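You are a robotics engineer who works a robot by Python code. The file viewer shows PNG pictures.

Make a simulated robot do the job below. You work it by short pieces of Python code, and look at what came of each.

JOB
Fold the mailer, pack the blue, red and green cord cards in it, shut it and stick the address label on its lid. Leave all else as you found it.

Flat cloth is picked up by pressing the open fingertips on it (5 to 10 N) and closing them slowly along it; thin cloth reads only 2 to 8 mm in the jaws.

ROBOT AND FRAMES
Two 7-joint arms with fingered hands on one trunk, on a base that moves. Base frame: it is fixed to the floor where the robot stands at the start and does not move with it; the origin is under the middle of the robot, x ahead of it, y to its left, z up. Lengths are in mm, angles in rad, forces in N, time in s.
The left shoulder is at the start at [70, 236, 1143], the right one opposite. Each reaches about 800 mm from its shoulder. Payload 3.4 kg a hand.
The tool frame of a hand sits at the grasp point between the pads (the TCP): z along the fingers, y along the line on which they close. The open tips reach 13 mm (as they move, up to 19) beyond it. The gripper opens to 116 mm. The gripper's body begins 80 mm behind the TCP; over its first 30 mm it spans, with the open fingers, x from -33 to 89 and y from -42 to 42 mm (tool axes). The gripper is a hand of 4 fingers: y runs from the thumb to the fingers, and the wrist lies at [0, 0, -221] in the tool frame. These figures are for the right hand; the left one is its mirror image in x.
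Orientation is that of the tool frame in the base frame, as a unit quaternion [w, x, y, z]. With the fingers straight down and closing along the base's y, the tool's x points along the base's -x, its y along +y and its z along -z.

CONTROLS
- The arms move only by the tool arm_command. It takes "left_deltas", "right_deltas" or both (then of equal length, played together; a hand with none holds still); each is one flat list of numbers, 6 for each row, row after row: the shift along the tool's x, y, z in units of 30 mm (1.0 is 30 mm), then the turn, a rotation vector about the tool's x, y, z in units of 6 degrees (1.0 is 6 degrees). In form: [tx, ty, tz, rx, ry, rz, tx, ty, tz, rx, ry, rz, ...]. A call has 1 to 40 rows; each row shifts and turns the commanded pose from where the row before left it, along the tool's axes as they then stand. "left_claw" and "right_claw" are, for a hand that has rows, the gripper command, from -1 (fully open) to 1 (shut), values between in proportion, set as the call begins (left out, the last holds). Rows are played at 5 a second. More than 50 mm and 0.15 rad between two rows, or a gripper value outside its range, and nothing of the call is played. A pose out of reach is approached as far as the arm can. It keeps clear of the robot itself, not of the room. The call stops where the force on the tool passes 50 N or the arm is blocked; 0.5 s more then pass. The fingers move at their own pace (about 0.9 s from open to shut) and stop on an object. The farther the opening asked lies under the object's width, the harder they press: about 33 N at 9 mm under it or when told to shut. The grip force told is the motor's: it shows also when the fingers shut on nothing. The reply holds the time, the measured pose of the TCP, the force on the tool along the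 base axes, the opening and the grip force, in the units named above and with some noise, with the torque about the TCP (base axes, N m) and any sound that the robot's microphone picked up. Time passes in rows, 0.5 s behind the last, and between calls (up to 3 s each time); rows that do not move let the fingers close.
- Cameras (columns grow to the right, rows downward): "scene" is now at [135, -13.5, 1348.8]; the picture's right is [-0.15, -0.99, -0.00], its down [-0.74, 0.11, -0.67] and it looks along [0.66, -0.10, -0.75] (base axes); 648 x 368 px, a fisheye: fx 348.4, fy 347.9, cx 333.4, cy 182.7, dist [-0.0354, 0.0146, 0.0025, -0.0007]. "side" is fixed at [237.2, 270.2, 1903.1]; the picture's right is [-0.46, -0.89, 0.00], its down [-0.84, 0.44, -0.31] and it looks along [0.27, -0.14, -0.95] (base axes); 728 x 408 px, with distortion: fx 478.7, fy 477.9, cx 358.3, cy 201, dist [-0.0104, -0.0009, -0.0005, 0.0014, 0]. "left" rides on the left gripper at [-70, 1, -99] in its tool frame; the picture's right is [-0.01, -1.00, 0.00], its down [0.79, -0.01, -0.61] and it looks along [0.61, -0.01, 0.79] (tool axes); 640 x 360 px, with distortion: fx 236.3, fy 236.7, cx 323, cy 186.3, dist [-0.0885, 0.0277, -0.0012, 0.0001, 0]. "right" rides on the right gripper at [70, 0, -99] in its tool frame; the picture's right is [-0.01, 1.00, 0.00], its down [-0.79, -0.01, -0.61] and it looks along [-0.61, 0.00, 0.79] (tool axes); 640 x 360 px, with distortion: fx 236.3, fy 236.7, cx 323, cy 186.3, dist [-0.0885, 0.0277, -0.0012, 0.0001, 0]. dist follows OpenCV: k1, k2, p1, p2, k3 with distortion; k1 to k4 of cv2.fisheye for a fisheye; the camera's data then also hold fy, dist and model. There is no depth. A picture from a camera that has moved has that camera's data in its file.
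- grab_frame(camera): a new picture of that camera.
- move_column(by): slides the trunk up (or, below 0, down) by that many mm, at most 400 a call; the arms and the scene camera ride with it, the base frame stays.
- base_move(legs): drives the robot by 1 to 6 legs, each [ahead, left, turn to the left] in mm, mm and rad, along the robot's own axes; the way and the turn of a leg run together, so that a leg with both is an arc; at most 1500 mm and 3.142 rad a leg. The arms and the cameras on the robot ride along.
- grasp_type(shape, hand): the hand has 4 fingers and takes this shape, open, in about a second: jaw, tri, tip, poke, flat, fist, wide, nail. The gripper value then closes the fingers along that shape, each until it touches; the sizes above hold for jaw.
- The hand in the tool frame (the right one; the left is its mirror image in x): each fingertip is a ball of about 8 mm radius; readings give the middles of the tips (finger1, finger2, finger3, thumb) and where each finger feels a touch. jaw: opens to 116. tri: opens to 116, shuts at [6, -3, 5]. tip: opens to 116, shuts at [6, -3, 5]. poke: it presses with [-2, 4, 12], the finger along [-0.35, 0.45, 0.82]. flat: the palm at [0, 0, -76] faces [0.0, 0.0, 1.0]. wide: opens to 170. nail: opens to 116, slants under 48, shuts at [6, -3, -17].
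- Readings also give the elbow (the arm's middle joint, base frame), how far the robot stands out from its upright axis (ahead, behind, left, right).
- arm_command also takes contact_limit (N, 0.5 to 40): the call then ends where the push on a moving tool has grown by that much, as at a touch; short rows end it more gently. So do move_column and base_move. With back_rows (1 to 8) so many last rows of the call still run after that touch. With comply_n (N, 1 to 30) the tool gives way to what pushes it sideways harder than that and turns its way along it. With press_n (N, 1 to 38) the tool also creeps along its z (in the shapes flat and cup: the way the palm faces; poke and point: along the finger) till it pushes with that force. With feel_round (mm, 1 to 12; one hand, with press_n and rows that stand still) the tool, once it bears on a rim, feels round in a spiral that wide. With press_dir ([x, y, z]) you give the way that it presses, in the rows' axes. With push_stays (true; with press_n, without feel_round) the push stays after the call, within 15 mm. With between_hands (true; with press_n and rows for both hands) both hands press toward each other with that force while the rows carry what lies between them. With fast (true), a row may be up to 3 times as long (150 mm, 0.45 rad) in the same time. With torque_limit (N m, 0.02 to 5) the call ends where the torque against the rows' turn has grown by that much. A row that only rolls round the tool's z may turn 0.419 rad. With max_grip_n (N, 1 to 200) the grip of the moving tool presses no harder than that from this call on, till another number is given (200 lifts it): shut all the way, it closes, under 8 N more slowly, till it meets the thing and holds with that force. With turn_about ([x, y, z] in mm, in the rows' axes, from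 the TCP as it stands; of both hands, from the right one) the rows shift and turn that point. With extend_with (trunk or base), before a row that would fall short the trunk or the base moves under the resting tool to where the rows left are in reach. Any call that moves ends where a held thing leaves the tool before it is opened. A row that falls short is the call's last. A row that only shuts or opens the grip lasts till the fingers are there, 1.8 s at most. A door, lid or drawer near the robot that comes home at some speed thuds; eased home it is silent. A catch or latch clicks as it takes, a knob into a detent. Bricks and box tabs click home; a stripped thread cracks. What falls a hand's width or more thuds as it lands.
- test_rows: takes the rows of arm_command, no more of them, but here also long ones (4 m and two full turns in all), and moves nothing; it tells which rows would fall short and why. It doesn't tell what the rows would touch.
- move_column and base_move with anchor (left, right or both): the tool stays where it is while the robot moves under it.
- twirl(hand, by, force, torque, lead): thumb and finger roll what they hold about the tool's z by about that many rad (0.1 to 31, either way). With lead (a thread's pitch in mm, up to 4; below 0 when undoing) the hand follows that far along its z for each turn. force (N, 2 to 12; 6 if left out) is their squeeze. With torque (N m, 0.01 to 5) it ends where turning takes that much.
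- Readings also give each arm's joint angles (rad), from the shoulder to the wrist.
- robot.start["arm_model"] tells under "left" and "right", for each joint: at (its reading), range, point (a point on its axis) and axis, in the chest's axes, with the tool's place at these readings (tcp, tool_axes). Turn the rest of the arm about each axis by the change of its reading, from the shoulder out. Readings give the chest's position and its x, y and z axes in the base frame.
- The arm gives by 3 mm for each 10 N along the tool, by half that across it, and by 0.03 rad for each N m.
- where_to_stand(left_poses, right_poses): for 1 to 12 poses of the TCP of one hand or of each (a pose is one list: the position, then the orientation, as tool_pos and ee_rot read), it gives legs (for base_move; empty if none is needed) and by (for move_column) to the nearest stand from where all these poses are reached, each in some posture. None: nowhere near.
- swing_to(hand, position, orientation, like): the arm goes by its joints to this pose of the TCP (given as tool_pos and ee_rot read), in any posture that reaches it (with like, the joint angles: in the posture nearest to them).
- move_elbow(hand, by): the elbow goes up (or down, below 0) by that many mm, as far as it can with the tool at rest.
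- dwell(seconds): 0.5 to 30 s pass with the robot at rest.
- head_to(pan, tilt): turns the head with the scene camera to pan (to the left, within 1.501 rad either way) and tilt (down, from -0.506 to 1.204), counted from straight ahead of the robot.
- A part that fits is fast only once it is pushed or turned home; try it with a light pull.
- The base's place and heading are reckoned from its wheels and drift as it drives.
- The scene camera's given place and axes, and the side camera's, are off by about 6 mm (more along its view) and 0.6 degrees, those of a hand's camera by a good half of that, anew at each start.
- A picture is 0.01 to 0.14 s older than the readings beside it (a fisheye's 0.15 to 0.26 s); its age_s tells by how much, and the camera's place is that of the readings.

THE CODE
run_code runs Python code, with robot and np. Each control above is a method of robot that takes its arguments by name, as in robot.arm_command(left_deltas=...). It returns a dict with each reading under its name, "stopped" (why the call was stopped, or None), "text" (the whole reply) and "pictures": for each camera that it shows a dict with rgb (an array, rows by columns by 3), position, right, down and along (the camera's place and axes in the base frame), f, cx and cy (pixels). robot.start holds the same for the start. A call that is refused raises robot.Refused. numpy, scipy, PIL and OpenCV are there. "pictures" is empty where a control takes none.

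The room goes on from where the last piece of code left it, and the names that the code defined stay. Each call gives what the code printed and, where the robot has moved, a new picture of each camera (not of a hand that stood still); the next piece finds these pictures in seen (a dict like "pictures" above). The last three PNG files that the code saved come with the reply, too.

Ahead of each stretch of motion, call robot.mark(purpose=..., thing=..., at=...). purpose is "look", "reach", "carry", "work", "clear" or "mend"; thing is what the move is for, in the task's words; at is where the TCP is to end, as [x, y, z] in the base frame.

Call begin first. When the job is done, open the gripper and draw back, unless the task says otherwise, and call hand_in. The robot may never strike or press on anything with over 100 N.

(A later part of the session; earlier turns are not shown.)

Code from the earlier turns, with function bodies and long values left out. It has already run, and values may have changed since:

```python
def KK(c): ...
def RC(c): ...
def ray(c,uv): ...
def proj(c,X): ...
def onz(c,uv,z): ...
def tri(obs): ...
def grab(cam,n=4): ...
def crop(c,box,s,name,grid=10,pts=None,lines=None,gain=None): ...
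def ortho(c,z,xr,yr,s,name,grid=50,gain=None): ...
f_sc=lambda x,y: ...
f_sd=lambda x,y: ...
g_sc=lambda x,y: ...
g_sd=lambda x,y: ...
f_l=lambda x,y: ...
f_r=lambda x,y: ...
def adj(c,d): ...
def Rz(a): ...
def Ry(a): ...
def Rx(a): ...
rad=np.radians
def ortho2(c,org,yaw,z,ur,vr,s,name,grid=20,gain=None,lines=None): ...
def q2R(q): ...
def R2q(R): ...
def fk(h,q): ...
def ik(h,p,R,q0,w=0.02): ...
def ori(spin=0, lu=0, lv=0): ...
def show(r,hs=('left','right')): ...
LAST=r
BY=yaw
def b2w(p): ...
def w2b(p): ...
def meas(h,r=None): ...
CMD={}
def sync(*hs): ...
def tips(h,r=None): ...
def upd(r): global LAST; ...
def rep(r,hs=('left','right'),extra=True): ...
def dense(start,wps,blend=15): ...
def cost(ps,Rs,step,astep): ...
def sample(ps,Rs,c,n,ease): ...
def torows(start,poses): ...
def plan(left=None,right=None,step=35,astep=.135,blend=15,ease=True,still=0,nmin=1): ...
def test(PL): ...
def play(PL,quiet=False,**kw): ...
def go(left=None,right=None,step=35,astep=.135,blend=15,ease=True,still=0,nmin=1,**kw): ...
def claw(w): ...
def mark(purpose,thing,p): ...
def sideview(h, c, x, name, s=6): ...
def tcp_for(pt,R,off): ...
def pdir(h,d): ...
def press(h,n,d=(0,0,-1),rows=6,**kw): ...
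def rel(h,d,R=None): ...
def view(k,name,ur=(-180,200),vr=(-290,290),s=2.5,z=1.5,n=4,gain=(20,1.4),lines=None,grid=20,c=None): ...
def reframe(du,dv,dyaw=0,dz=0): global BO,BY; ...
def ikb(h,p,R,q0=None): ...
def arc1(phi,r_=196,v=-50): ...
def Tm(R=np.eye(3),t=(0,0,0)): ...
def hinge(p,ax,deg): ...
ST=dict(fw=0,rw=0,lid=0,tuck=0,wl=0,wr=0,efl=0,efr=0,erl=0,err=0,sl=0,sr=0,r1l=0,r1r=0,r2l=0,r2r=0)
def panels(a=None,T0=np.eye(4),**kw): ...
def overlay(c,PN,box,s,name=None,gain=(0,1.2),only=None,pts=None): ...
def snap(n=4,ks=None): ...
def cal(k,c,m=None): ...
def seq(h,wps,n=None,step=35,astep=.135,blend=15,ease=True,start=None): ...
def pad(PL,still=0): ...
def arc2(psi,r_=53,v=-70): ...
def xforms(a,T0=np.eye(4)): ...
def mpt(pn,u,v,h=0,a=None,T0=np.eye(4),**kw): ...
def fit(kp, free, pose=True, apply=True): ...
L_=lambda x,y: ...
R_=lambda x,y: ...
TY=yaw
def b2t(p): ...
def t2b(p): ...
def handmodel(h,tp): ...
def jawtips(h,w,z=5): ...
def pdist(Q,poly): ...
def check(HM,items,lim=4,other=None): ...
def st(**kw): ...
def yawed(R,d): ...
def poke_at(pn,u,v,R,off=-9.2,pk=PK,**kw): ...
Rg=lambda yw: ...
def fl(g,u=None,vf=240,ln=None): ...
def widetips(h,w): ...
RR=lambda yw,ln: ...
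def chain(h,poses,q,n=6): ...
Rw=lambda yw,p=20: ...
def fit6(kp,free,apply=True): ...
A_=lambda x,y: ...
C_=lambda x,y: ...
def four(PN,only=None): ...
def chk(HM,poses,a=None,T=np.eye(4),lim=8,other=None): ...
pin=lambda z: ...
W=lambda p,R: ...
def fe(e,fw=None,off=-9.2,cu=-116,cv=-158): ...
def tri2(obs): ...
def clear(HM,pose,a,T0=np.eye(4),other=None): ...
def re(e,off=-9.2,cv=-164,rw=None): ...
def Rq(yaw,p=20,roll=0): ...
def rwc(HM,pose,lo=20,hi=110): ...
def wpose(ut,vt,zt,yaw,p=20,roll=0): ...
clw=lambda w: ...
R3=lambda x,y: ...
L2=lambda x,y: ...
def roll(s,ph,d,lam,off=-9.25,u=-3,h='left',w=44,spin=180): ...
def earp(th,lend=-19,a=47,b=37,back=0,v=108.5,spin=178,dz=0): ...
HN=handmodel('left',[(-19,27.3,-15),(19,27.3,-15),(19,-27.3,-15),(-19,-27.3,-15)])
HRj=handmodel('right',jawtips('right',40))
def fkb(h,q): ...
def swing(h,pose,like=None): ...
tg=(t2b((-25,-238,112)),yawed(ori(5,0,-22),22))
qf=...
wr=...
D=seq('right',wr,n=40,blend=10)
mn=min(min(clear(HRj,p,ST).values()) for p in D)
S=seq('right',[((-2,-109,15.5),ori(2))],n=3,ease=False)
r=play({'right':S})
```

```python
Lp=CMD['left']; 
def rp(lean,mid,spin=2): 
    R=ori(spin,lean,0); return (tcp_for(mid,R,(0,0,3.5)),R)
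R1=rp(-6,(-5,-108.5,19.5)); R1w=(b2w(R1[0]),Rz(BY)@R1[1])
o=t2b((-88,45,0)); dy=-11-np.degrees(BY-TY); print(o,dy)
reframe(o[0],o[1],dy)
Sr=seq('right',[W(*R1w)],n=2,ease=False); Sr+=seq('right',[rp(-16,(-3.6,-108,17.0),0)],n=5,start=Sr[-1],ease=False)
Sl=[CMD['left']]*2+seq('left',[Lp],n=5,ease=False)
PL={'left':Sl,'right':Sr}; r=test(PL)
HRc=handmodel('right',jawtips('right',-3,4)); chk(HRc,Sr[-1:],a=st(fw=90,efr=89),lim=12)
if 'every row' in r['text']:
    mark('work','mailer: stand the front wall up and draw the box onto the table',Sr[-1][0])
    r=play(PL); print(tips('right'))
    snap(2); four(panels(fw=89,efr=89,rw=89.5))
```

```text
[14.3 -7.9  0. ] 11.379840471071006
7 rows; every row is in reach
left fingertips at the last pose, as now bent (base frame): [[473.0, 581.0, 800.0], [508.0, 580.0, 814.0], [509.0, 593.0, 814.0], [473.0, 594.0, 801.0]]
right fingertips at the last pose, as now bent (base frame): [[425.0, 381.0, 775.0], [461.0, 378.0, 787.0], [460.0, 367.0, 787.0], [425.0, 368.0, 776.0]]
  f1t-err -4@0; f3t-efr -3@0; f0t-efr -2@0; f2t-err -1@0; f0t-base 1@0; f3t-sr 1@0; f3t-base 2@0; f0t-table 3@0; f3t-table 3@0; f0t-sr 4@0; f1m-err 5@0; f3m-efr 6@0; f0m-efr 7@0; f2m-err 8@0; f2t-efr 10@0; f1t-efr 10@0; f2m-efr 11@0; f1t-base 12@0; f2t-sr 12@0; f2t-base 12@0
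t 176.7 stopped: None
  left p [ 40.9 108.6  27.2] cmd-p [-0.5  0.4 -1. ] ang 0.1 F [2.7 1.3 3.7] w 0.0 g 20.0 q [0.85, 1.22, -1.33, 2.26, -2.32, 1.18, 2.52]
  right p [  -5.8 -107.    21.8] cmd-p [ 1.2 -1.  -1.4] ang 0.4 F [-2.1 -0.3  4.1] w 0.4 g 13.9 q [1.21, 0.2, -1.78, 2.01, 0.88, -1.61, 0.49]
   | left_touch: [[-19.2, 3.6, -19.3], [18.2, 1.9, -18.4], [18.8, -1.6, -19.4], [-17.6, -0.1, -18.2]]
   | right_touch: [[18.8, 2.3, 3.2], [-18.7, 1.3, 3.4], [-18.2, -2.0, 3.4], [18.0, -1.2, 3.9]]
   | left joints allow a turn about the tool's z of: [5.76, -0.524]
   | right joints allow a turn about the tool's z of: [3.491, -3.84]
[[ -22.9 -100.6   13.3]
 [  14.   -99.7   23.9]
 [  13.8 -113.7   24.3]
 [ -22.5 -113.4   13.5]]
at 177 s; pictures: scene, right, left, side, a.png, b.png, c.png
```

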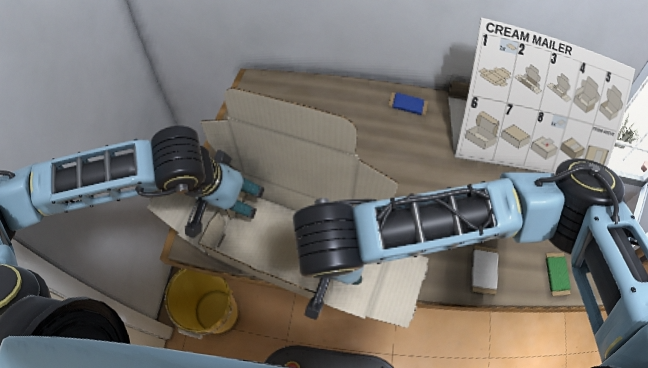

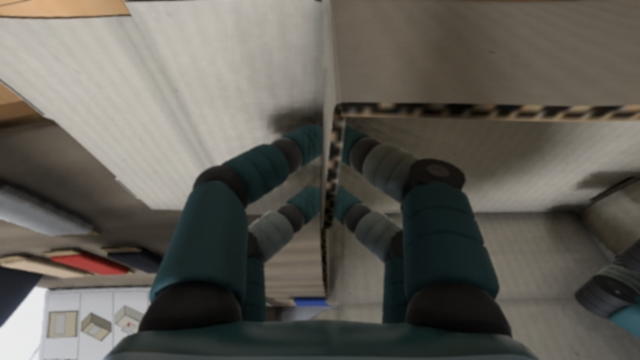

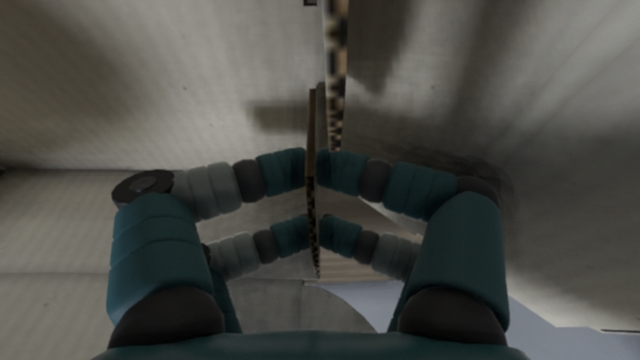

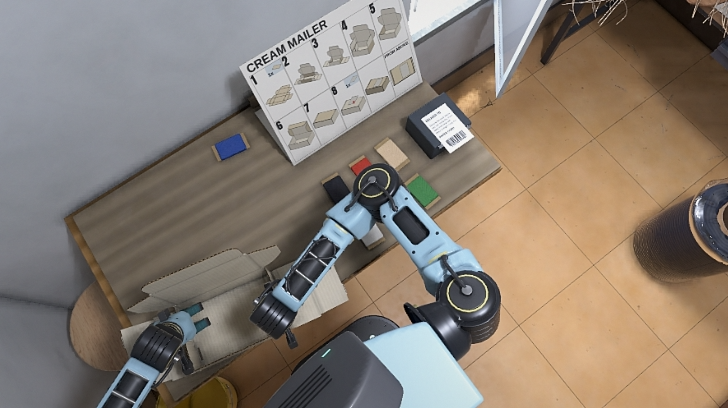

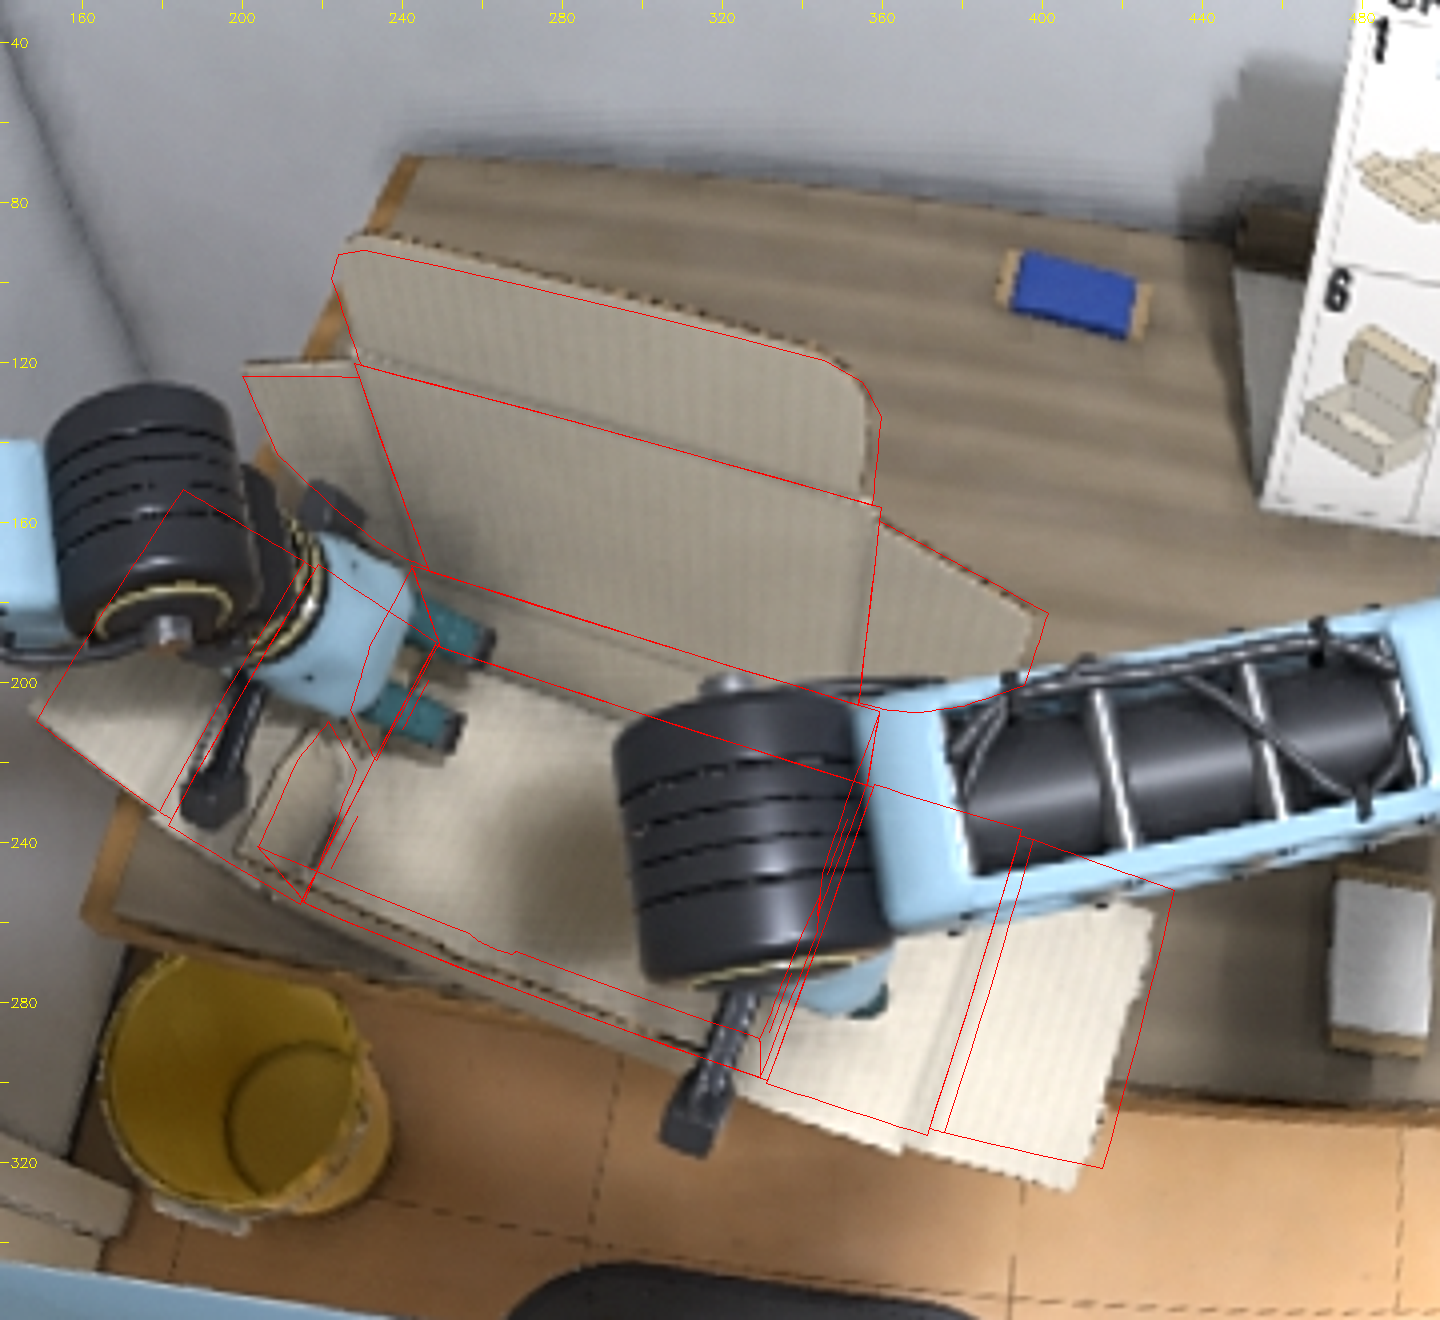

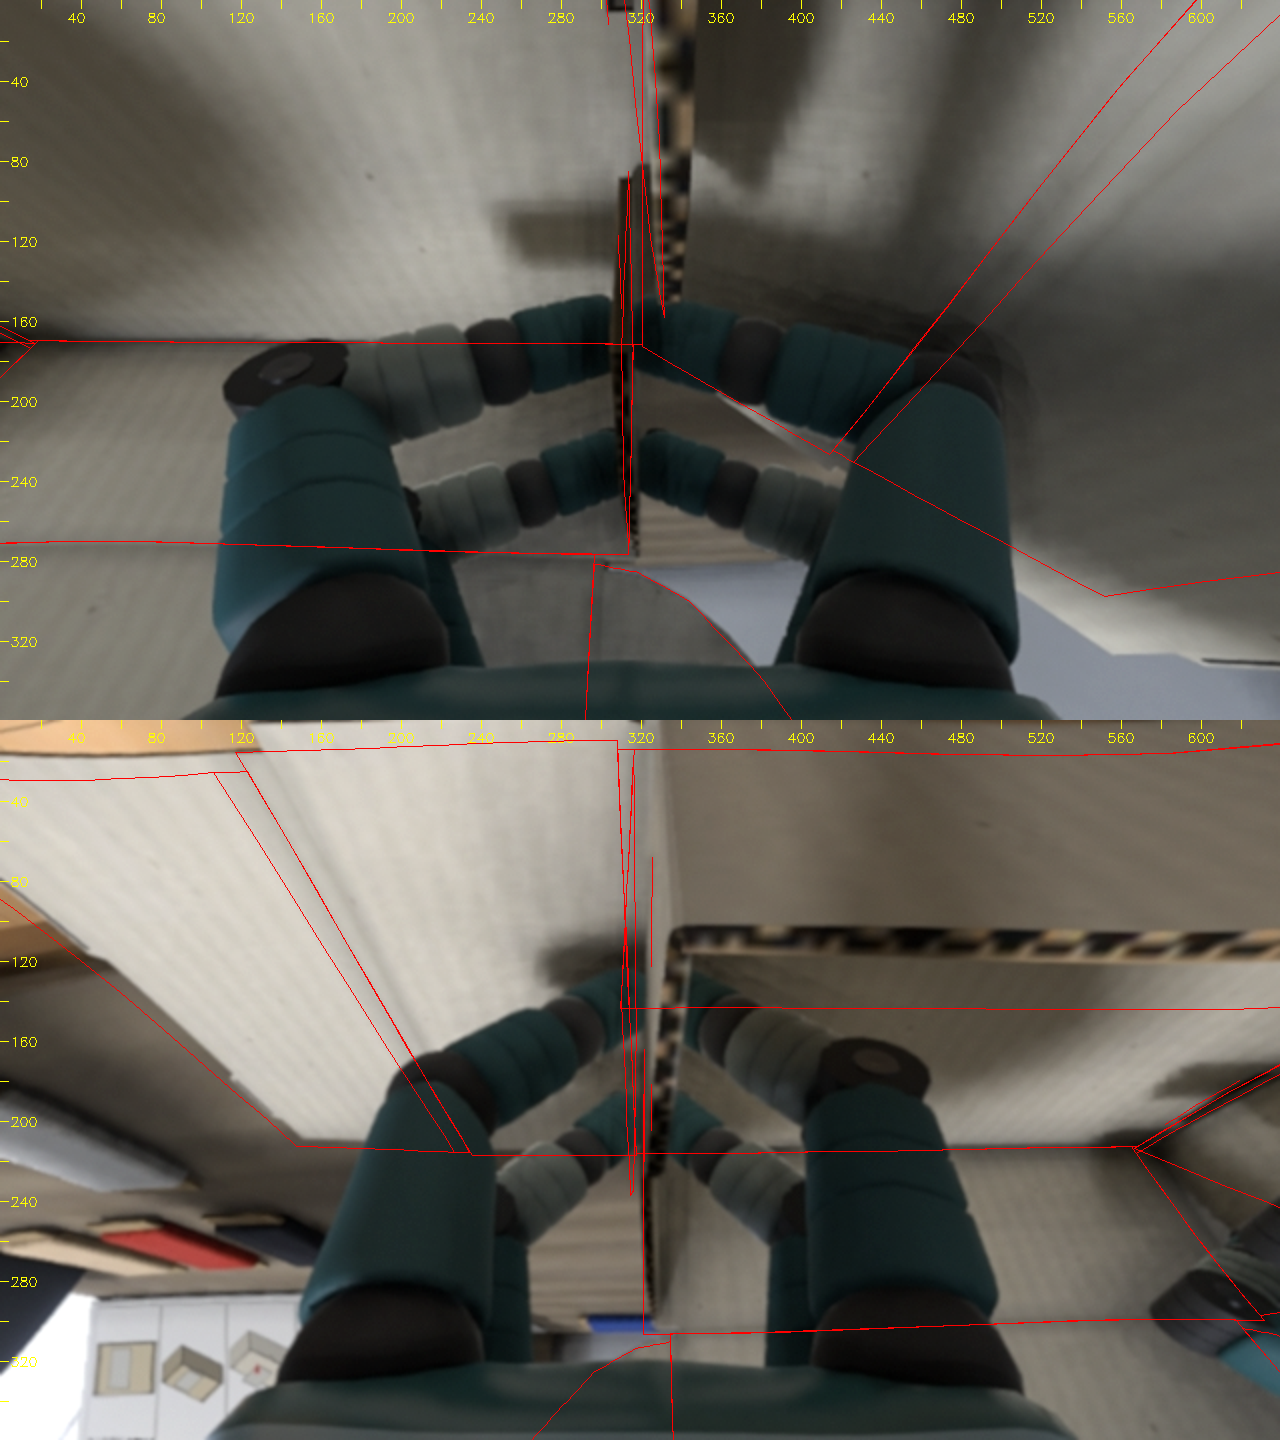

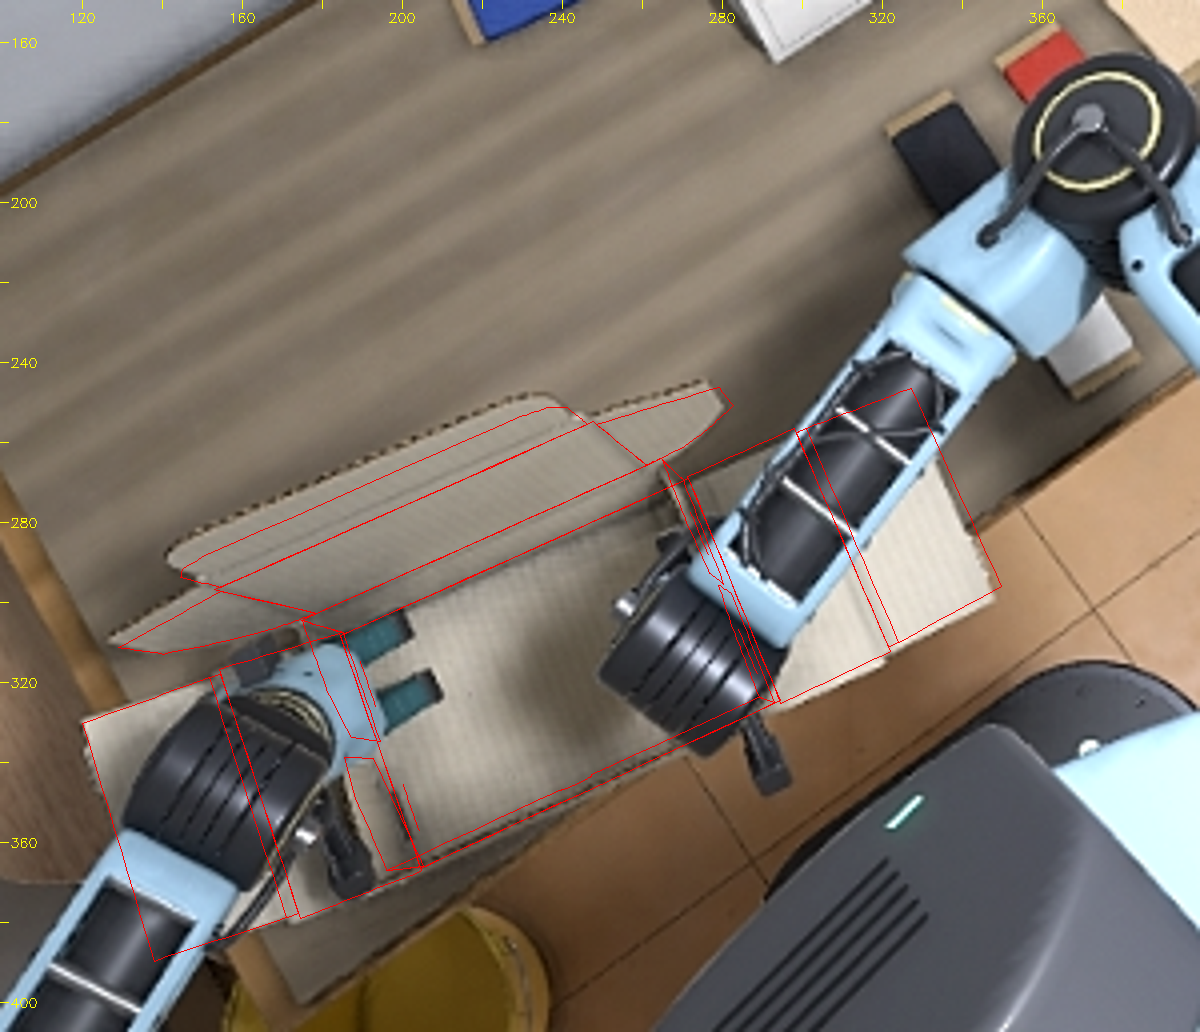

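```python
print(A_(0,0),C_(0,0))
ST.update(fw=85,rw=88,efr=89,err=89)
kp=[R_(674,937)+('fw',-140.5,-107.5),R_(260,751)+('sr',-73,-180),R_(310,1137)+('r2r',66,-254.5),R_(655,1318)+('err',139,-107.5),R_(1135,1145)+('base',71.5,110),
A_(1072,1190)+('r2r',-66,-254.5),A_(902,1155)+('sr',-73,-180),A_(28,709)+('r2l',-66,254.5),A_(244,360)+('wl',252,160),A_(1040,611)+('wr',252,-160),A_(243,850)+('fw',-140.5,107.5),
C_(993,599)+('r2r',-66,-254.5),C_(886,663)+('sr',-73,-180),C_(106,641)+('wl',252,160),C_(705,381)+('wr',252,-160),C_(80,718)+('r2l',66,254.5),L_(622,178)+('erl',75,175.5),L_(636,556)+('erl',139,107.5),L_(1112,650)+('r2l',66,254.5)]
x=fit(kp,['fw','rw','lid','sl'])
print(b2t((0,0,0)),np.degrees(BY-TY),CMD['left'][0],CMD['right'][0],tips('left'),tips('right'))
```

```text
('scene', (139.5, 29.5)) ('side', (99.5, 149.5))
pose [-0.7  4.7 -0.4] {'fw': 85.0, 'rw': 87.7, 'lid': 2.1, 'sl': 40.8} res [1.1 2.9 3.4 3.  3.8 4.9 4.4 0.8 0.6 1.8 0.4 1.  1.  0.4 0.7 0.3 5.2 2.1 1.3]
[-87.8  49.7   0. ] -11.431313146486552 [ 40.3 104.7  26.2] [  -3.  -112.7   20.4] [[ 16.4  96.3  39.5]
 [ 52.8  97.4  51.5]
 [ 52.5 110.7  50.8]
 [ 16.1 109.   38.7]] [[ -21.4 -105.4   13.3]
 [  15.5 -104.3   23.9]
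 [  15.4 -118.3   24.3]
 [ -21.  -118.2   13.5]]
at 177 s; pictures: none, as the robot has not moved
```

```python
Rn_=ori(0,-19,0); mid=np.array([-2.6,-111.5,15.2]); Pr=(tcp_for(mid,Rn_,(0,0,3.5)),Rn_); print(Pr[0],CMD['right'][0])
chk(HRc,[Pr],a=st(fw=90),lim=14)
L0=CMD['left']; zt=L0[1][:,2]
R58=ori(180,0,58)
wl=[(L0[0]-52*zt,L0[1]),((-8,150,112),ori(180,-8,10)),((-10,215,122),ori(180,0,32)),((-6,272,92),ori(180,0,52)),((-3,268,48),R58)]
S=seq('left',wl,step=36,blend=12); D=seq('left',wl,n=40,blend=12)
chk(HN,D,a=st(fw=89,rw=89),lim=14,other=(HRc,Pr))
r=test({'left':S})
def rollp(s,ph,d,lam,off=-8.5,u=-3,h='left',y=27.3,z=-15):
    n=h[0]; sg=1 if n=='l' else -1
    kw={'s'+n:s,'r1'+n:ph/2,'r2'+n:ph/2}; R=ori(180 if n=='l' else 0,0,sg*lam)
    I=mpt('r2'+n,u,sg*(186.5+d),off,**kw); y=y*np.sign((R.T@[0,-sg*np.cos(rad(lam)),np.sin(rad(lam))])[1])
    p=tcp_for(I,R,(0,y,z)); O=p+R@[0,-y,z]
    return (p,R),st(**kw,**{'ef'+n:90,'er'+n:90}),I,O
RP=[(41,0,54,58,-18),(55,0,53,58,-14),(75,0,51,58,-9.5),(91,0,48,58,-8.5),(91,22,45,54,-8.5),(91,45,41,47,-8.5),(91,68,37,38,-8.5),(91,90,35,28,-8.5),(91,112,38,18,-8.5),(91,135,46,10,-8.5)]
for a in RP:
    ps,A,I,O=rollp(*a); print(a,'TCP',ps[0],'I',I[1:],'O',O[1:]); chk(HN,[ps],a=A,lim=5,other=(HRc,Pr))
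r=test({'left':S+seq('left',[rollp(*a)[0] for a in RP],start=S[-1],step=22)})
```

```text
[  -3.7 -111.5   18.5] [  -3.  -112.7   20.4]
  f0t-efr -6@0; f1t-err -6@0; f0t-base -2@0; f3t-sr -2@0; f0t-sr 0@0; f2t-err 0@0; f3t-efr 0@0; f0t-table 1@0; f3t-table 1@0; f3t-base 1@0; f0m-efr 3@0; f1m-err 4@0; f1t-efr 9@0; f2m-err 9@0; f1m-efr 10@0; f3m-efr 10@0; f0m-base 11@0; f3m-sr 11@0; f1t-base 11@0; f2t-sr 11@0; f1t-sr 11@0; f2t-efr 12@0; f2t-base 12@0; f0m-table 13@0; f3m-table 13@0; f1t-table 13@0; f2t-table 13@0; f2m-efr 14@0
  f3p-r2l 3@0; f3m-r2l 3@0; f3m-sl 4@0; f3m-r1l 4@0; f3t-sl 4@0; f3p-r1l 7@0; f1t-rw 11@0; f3p-sl 11@0; pod-wl 12@0; f2p-r2l 12@0; f3t-r1l 12@0; pod-lid 13@0; f2m-r2l 13@0; f2m-r1l 13@0; cam-fw 13@0; f2m-sl 13@0; cam-efl 13@0; f2t-sl 13@0; f1m-rw 14@0
12 rows; every row is in reach
left fingertips at the last pose, as now bent (base frame): [[444.0, 767.0, 828.0], [482.0, 765.0, 828.0], [482.0, 772.0, 817.0], [444.0, 773.0, 818.0]]
(41, 0, 54, 58, -18) TCP [ -3.  222.2  41.6] I [220.4  72.7] O [249.4  26.4]
  f0m-r2l -5@0; f1m-r2l -5@0; f0t-r2l 1@0; f1t-r2l 1@0
(55, 0, 53, 58, -14) TCP [ -3.  197.7  67.5] I [196.   98.6] O [224.9  52.3]
  f0m-r2l -4@0; f1m-r2l -4@0; f0t-r2l -1@0; f1t-r2l -1@0
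(75, 0, 51, 58, -9.5) TCP [ -3.  154.3  90.1] I [152.5 121.2] O [181.5  74.9]
  f0m-r2l -2@0; f1m-r2l -2@0; f0t-r2l -1@0; f1t-r2l -1@0
(91, 0, 48, 58, -8.5) TCP [ -3.  118.6  94. ] I [116.8 125.1] O [145.8  78.8]
  f1t-r2l -1@0; f0t-r2l -1@0; f0m-r2l 2@0; f1m-r2l 2@0
(91, 22, 45, 54, -8.5) TCP [ -3.  102.1  90.7] I [ 98.2 121.6] O [130.3  77.4]
  f1t-r2l -1@0; f0t-r2l -1@0
(91, 45, 41, 47, -8.5) TCP [-3.  90.8 80.8] I [ 83.1 111. ] O [120.3  71.1]
  f1t-r2l -1@0; f0t-r2l -1@0; f2t-r1l 2@0; f3t-r1l 2@0; f2t-sl 2@0; f3t-sl 2@0
(91, 68, 37, 38, -8.5) TCP [-3.  86.3 68.4] I [74.1 97. ] O [117.1  63.4]
  f2t-sl -2@0; f3t-sl -2@0; f0t-r2l -1@0; f1t-r2l -1@0; f3t-efl 0@0; f2t-erl 1@0; f2t-r1l 1@0; f3t-r1l 1@0
(91, 90, 35, 28, -8.5) TCP [-3.  86.5 56.8] I [69.5 82.9] O [117.7  57.3]
  f2t-sl -1@0; f3t-sl -1@0; f0t-r2l -1@0; f1t-r2l -1@0; f2t-erl 1@0; f3t-efl 1@0
(91, 112, 38, 18, -8.5) TCP [-3.  86.9 44.3] I [65.5 67. ] O [117.5  50.1]
  f2t-sl -1@0; f3t-sl -1@0; f0t-r2l -1@0; f1t-r2l -1@0; f2t-erl 1@0; f3t-efl 1@0
(91, 135, 46, 10, -8.5) TCP [-3.  89.5 26.2] I [65.2 45.7] O [118.9  36.2]
  f0t-r2l -1@0; f1t-r2l -1@0; f2t-sl -0@0; f3t-sl -0@0; f2t-erl 2@0; f3t-efl 2@0
28 rows; every row is in reach
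left fingertips at the last pose, as now bent (base frame): [[433.0, 572.0, 809.0], [471.0, 570.0, 810.0], [472.0, 583.0, 807.0], [434.0, 584.0, 807.0]]
at 177 s; pictures: scene, side
```

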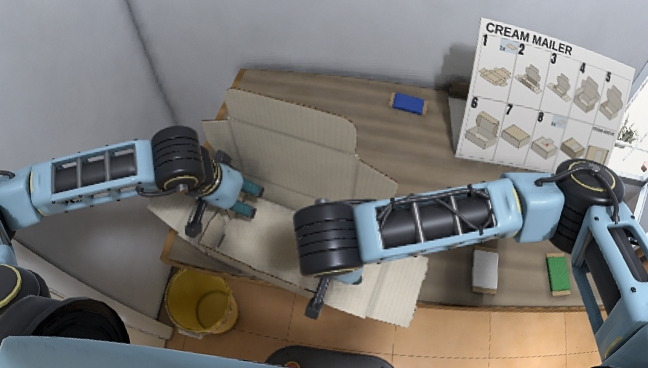

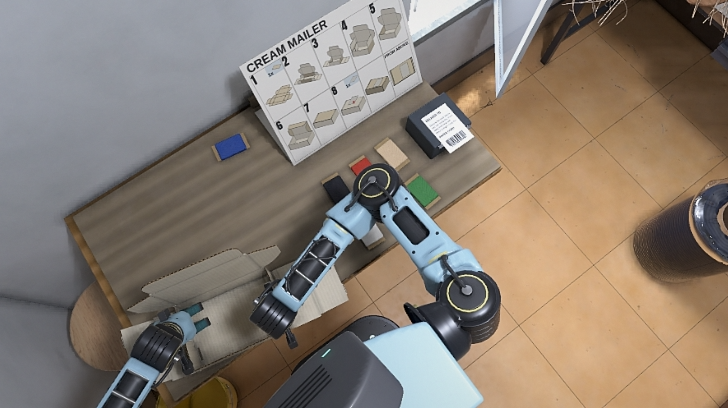

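```python
mark('work','mailer: hold its walls up and its base down',Pr[0])
Sr=seq('right',[Pr],n=2,ease=False)
r=play({'right':Sr+Sr[-1:]},press_n=14,press_dir=pdir('right',(0,0,-1)),push_stays=True,max_grip_n=18)
print(tips('right'))
mark('reach','mailer: left side flap',S[-1][0])
r=play({'left':[L0]*3+S},left_claw=claw(46)); rep(r,('right',),False)
print(tips('right'),np.array(LAST['left_fingertips']))
snap(2); four(panels(fw=89,rw=89.5))
```

```text
t 177.7 stopped: None
  right p [  -5.1 -109.1   20.1] cmd-p [ 1.3 -2.4 -1.6] ang 0.5 F [-0.7 -1.5 13.3] w 1.7 g 18.0 q [1.2, 0.18, -1.81, 2.01, 0.83, -1.63, 0.53]
   | left_touch: [[-18.8, 2.6, -18.7], [17.5, 2.4, -19.0], [19.6, -1.6, -18.8], [-17.6, 0.7, -18.3]]
   | right_still pressing with: 14
   | right_touch: [[20.1, 3.0, 5.4], [-19.6, 1.2, 2.7], [-17.5, -2.2, 3.7], [19.0, -0.8, 4.8]]
   | right joints allow a turn about the tool's z of: [3.491, -3.84]
[[ -21.8 -102.8   10.7]
 [  14.8 -103.1   23. ]
 [  14.4 -115.8   23.5]
 [ -21.4 -115.5   10.9]]
t 183.4 stopped: None
  left p [ -3.  267.7  47.2] cmd-p [0.  0.3 0.8] ang 0.3 F [-0.4  0.5 -0.4] w 45.4 g 0.0 q [0.81, 1.16, -1.2, 0.95, -0.74, 1.69, 0.96]
   | right_still pressing with: 14
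   | right_touch: [[20.4, 2.4, 5.9], [-19.3, 1.1, 2.4], [-18.1, -2.3, 2.5], [19.2, -2.8, 5.0]]
   | left joints allow a turn about the tool's z of: [4.014, -2.094]
t 183.4 stopped: None
  right p [  -5.  -108.8   20.1] cmd-p [-0.1 -0.3  0. ] ang 0.1 F [-0.4 -0.5 15.6] w 1.7 g 17.5 q [1.2, 0.18, -1.81, 2.01, 0.83, -1.63, 0.53]
[[ -21.7 -102.4   10.7]
 [  14.9 -102.8   23. ]
 [  13.4 -114.9   24. ]
 [ -21.3 -115.2   10.9]] [[-19.   28.1 -14.1]
 [ 19.3  28.7 -13.9]
 [ 19.1 -28.1 -14.9]
 [-18.3 -27.8 -13.4]]
at 183 s; pictures: scene, right, left, side, a.png, b.png, c.png
```

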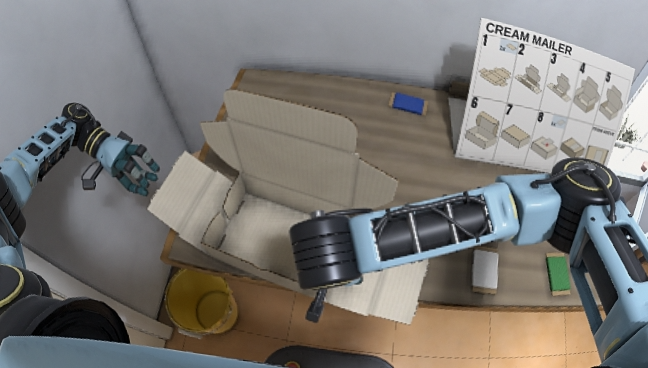

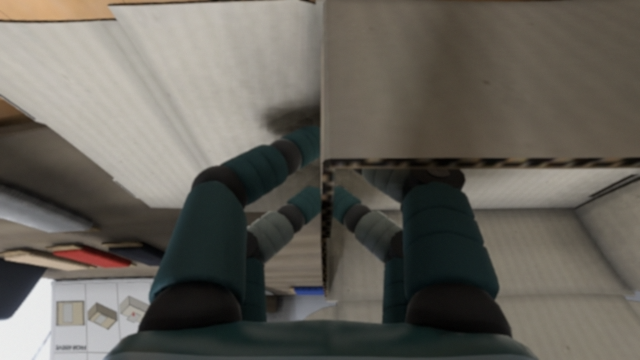

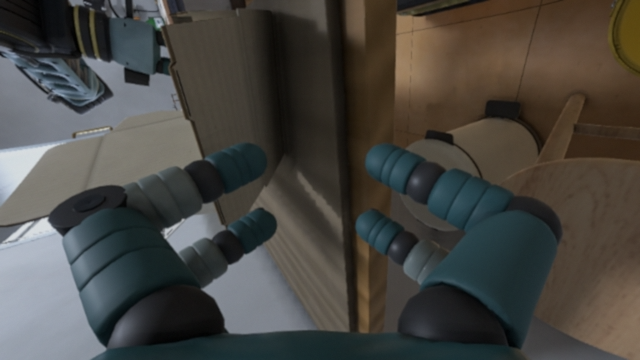

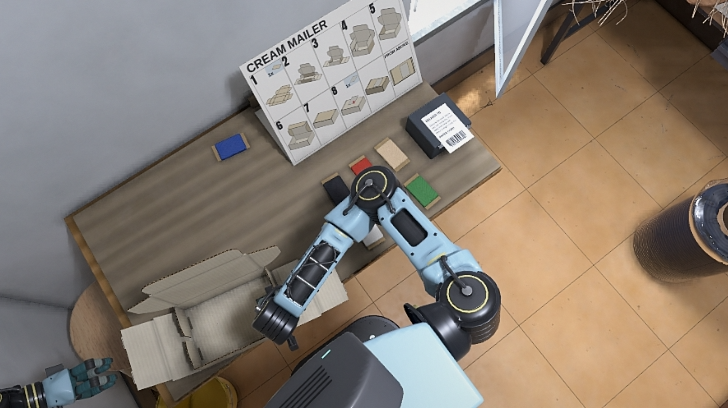

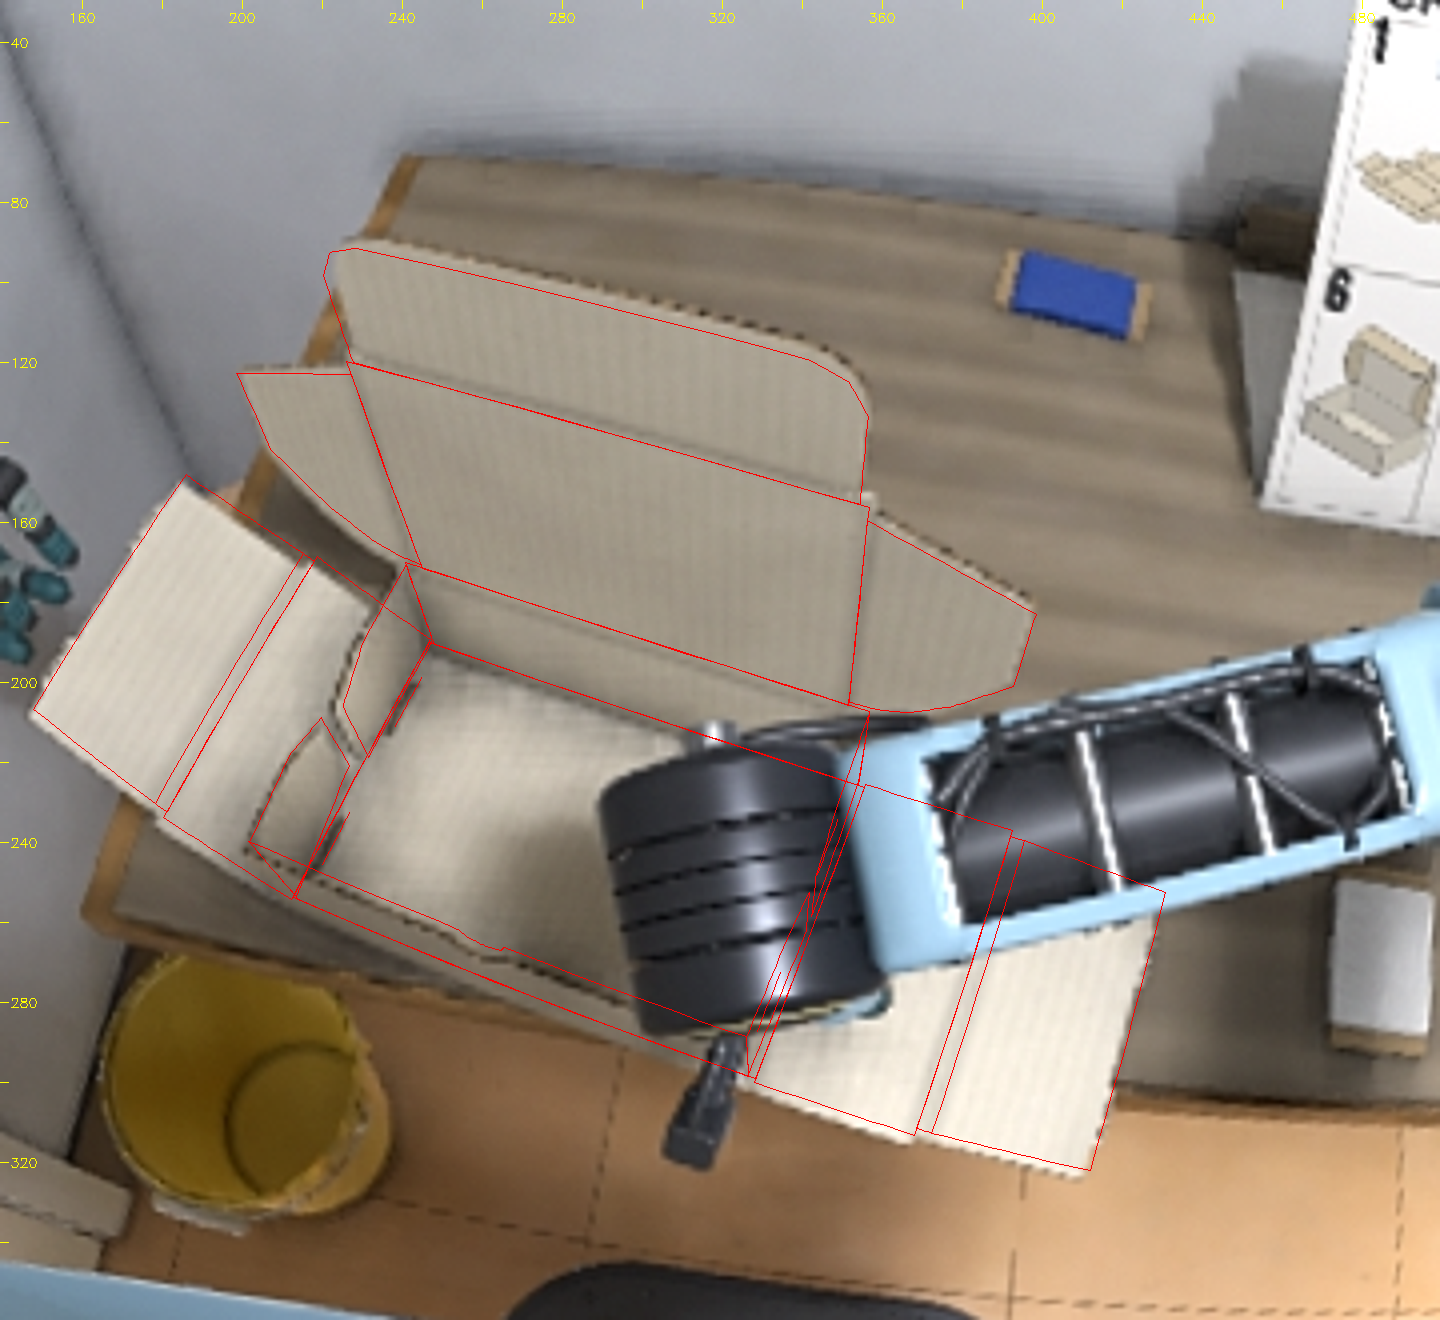

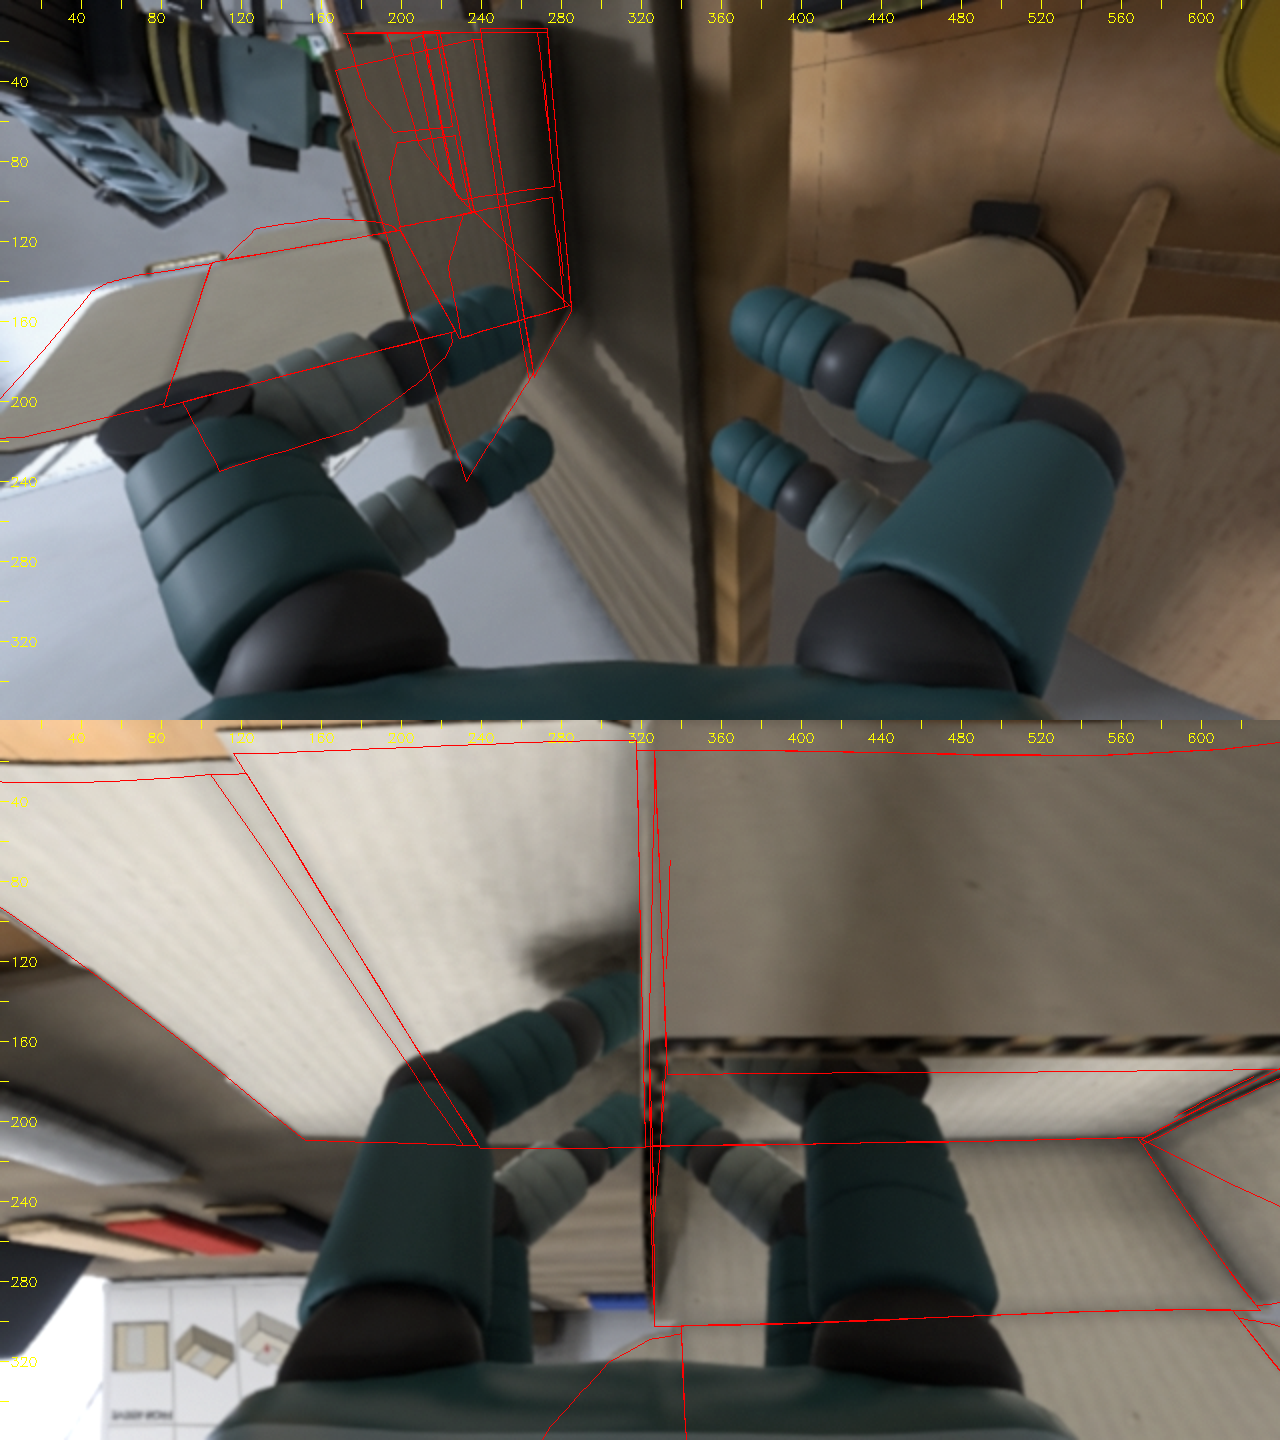

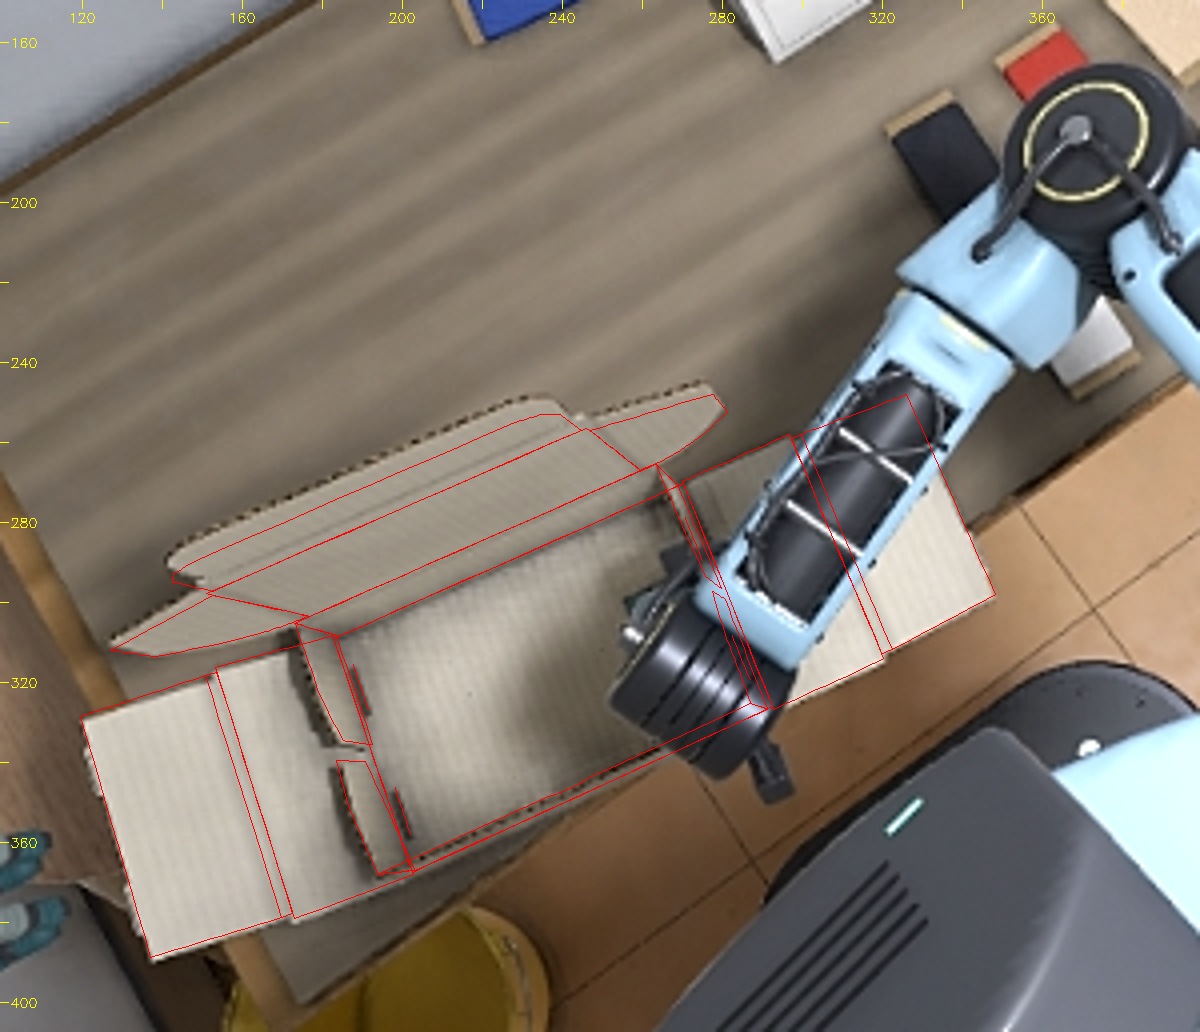

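```python
reframe(-1,-0.5,0); ST.update(fw=87.5,rw=88.5,lid=1.5,efl=87,erl=86)
HN=handmodel('left',[(-19,28.2,-14),(19,28.2,-14),(19,-28.2,-14),(-19,-28.2,-14)])
RP=[(41,0,54,58,-18),(55,0,53,58,-14),(75,0,51,58,-9.5),(91,0,48,58,-8.5),(91,22,45,54,-8.5),(91,45,42,47,-8.5),(91,68,38,37,-8.5),(91,90,36,28,-8.5)]
rl=lambda *a,**k:rollp(*a,y=28.2,z=-14,u=-2,**k)
for a in RP[4:]: print(rl(*a)[2][1:],rl(*a)[3][1:])
S=seq('left',[rl(*a)[0] for a in RP],step=20,astep=.1,blend=6); print(len(S))
mark('work','mailer: raise the left side and roll its inner wall over',S[-1][0])
r=play({'left':S}); rep(r,('right',),False); print(tips('left'))
snap(2); four(panels(sl=91,r1l=45,r2l=45,efl=90,erl=90))
```

```text
[ 98.2 121.6] [131.3  76. ]
[ 82.4 111.7] [120.9  70.5]
[73.1 97.4] [118.2  63.4]
[68.5 82.9] [118.3  56.4]
15
t 186.7 stopped: None
  left p [-2.  88.5 58.3] cmd-p [ 0.  -1.7 -1. ] ang 0.3 F [ 1.5 -0.4  3. ] w 45.6 g 0.2 q [0.93, 1.35, -1.3, 2.08, -1.4, 1.1, 1.96]
   | left_touch: [[-21.6, 28.7, -5.0], [23.2, 28.1, -3.9], -, -]
   | right_still pressing with: 14
   | right_touch: [[19.5, 3.2, 6.6], [-19.6, 0.9, 3.0], [-18.0, -1.3, 3.5], [19.2, -3.0, 4.8]]
   | left joints allow a turn about the tool's z of: [4.887, -1.047]
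t 186.7 stopped: None
  right p [  -3.9 -108.3   20.1] cmd-p [-0.2 -0.3  0. ] ang 0.1 F [-0.7 -0.  15.9] w 1.7 g 18.1 q [1.2, 0.18, -1.81, 2.01, 0.83, -1.63, 0.53]
[[-21.   70.2  83.9]
 [ 16.6  69.2  83.7]
 [ 16.9 120.4  58.3]
 [-20.5 119.2  57. ]]
at 187 s; pictures: scene, left, side, a.png, b.png, c.png
```

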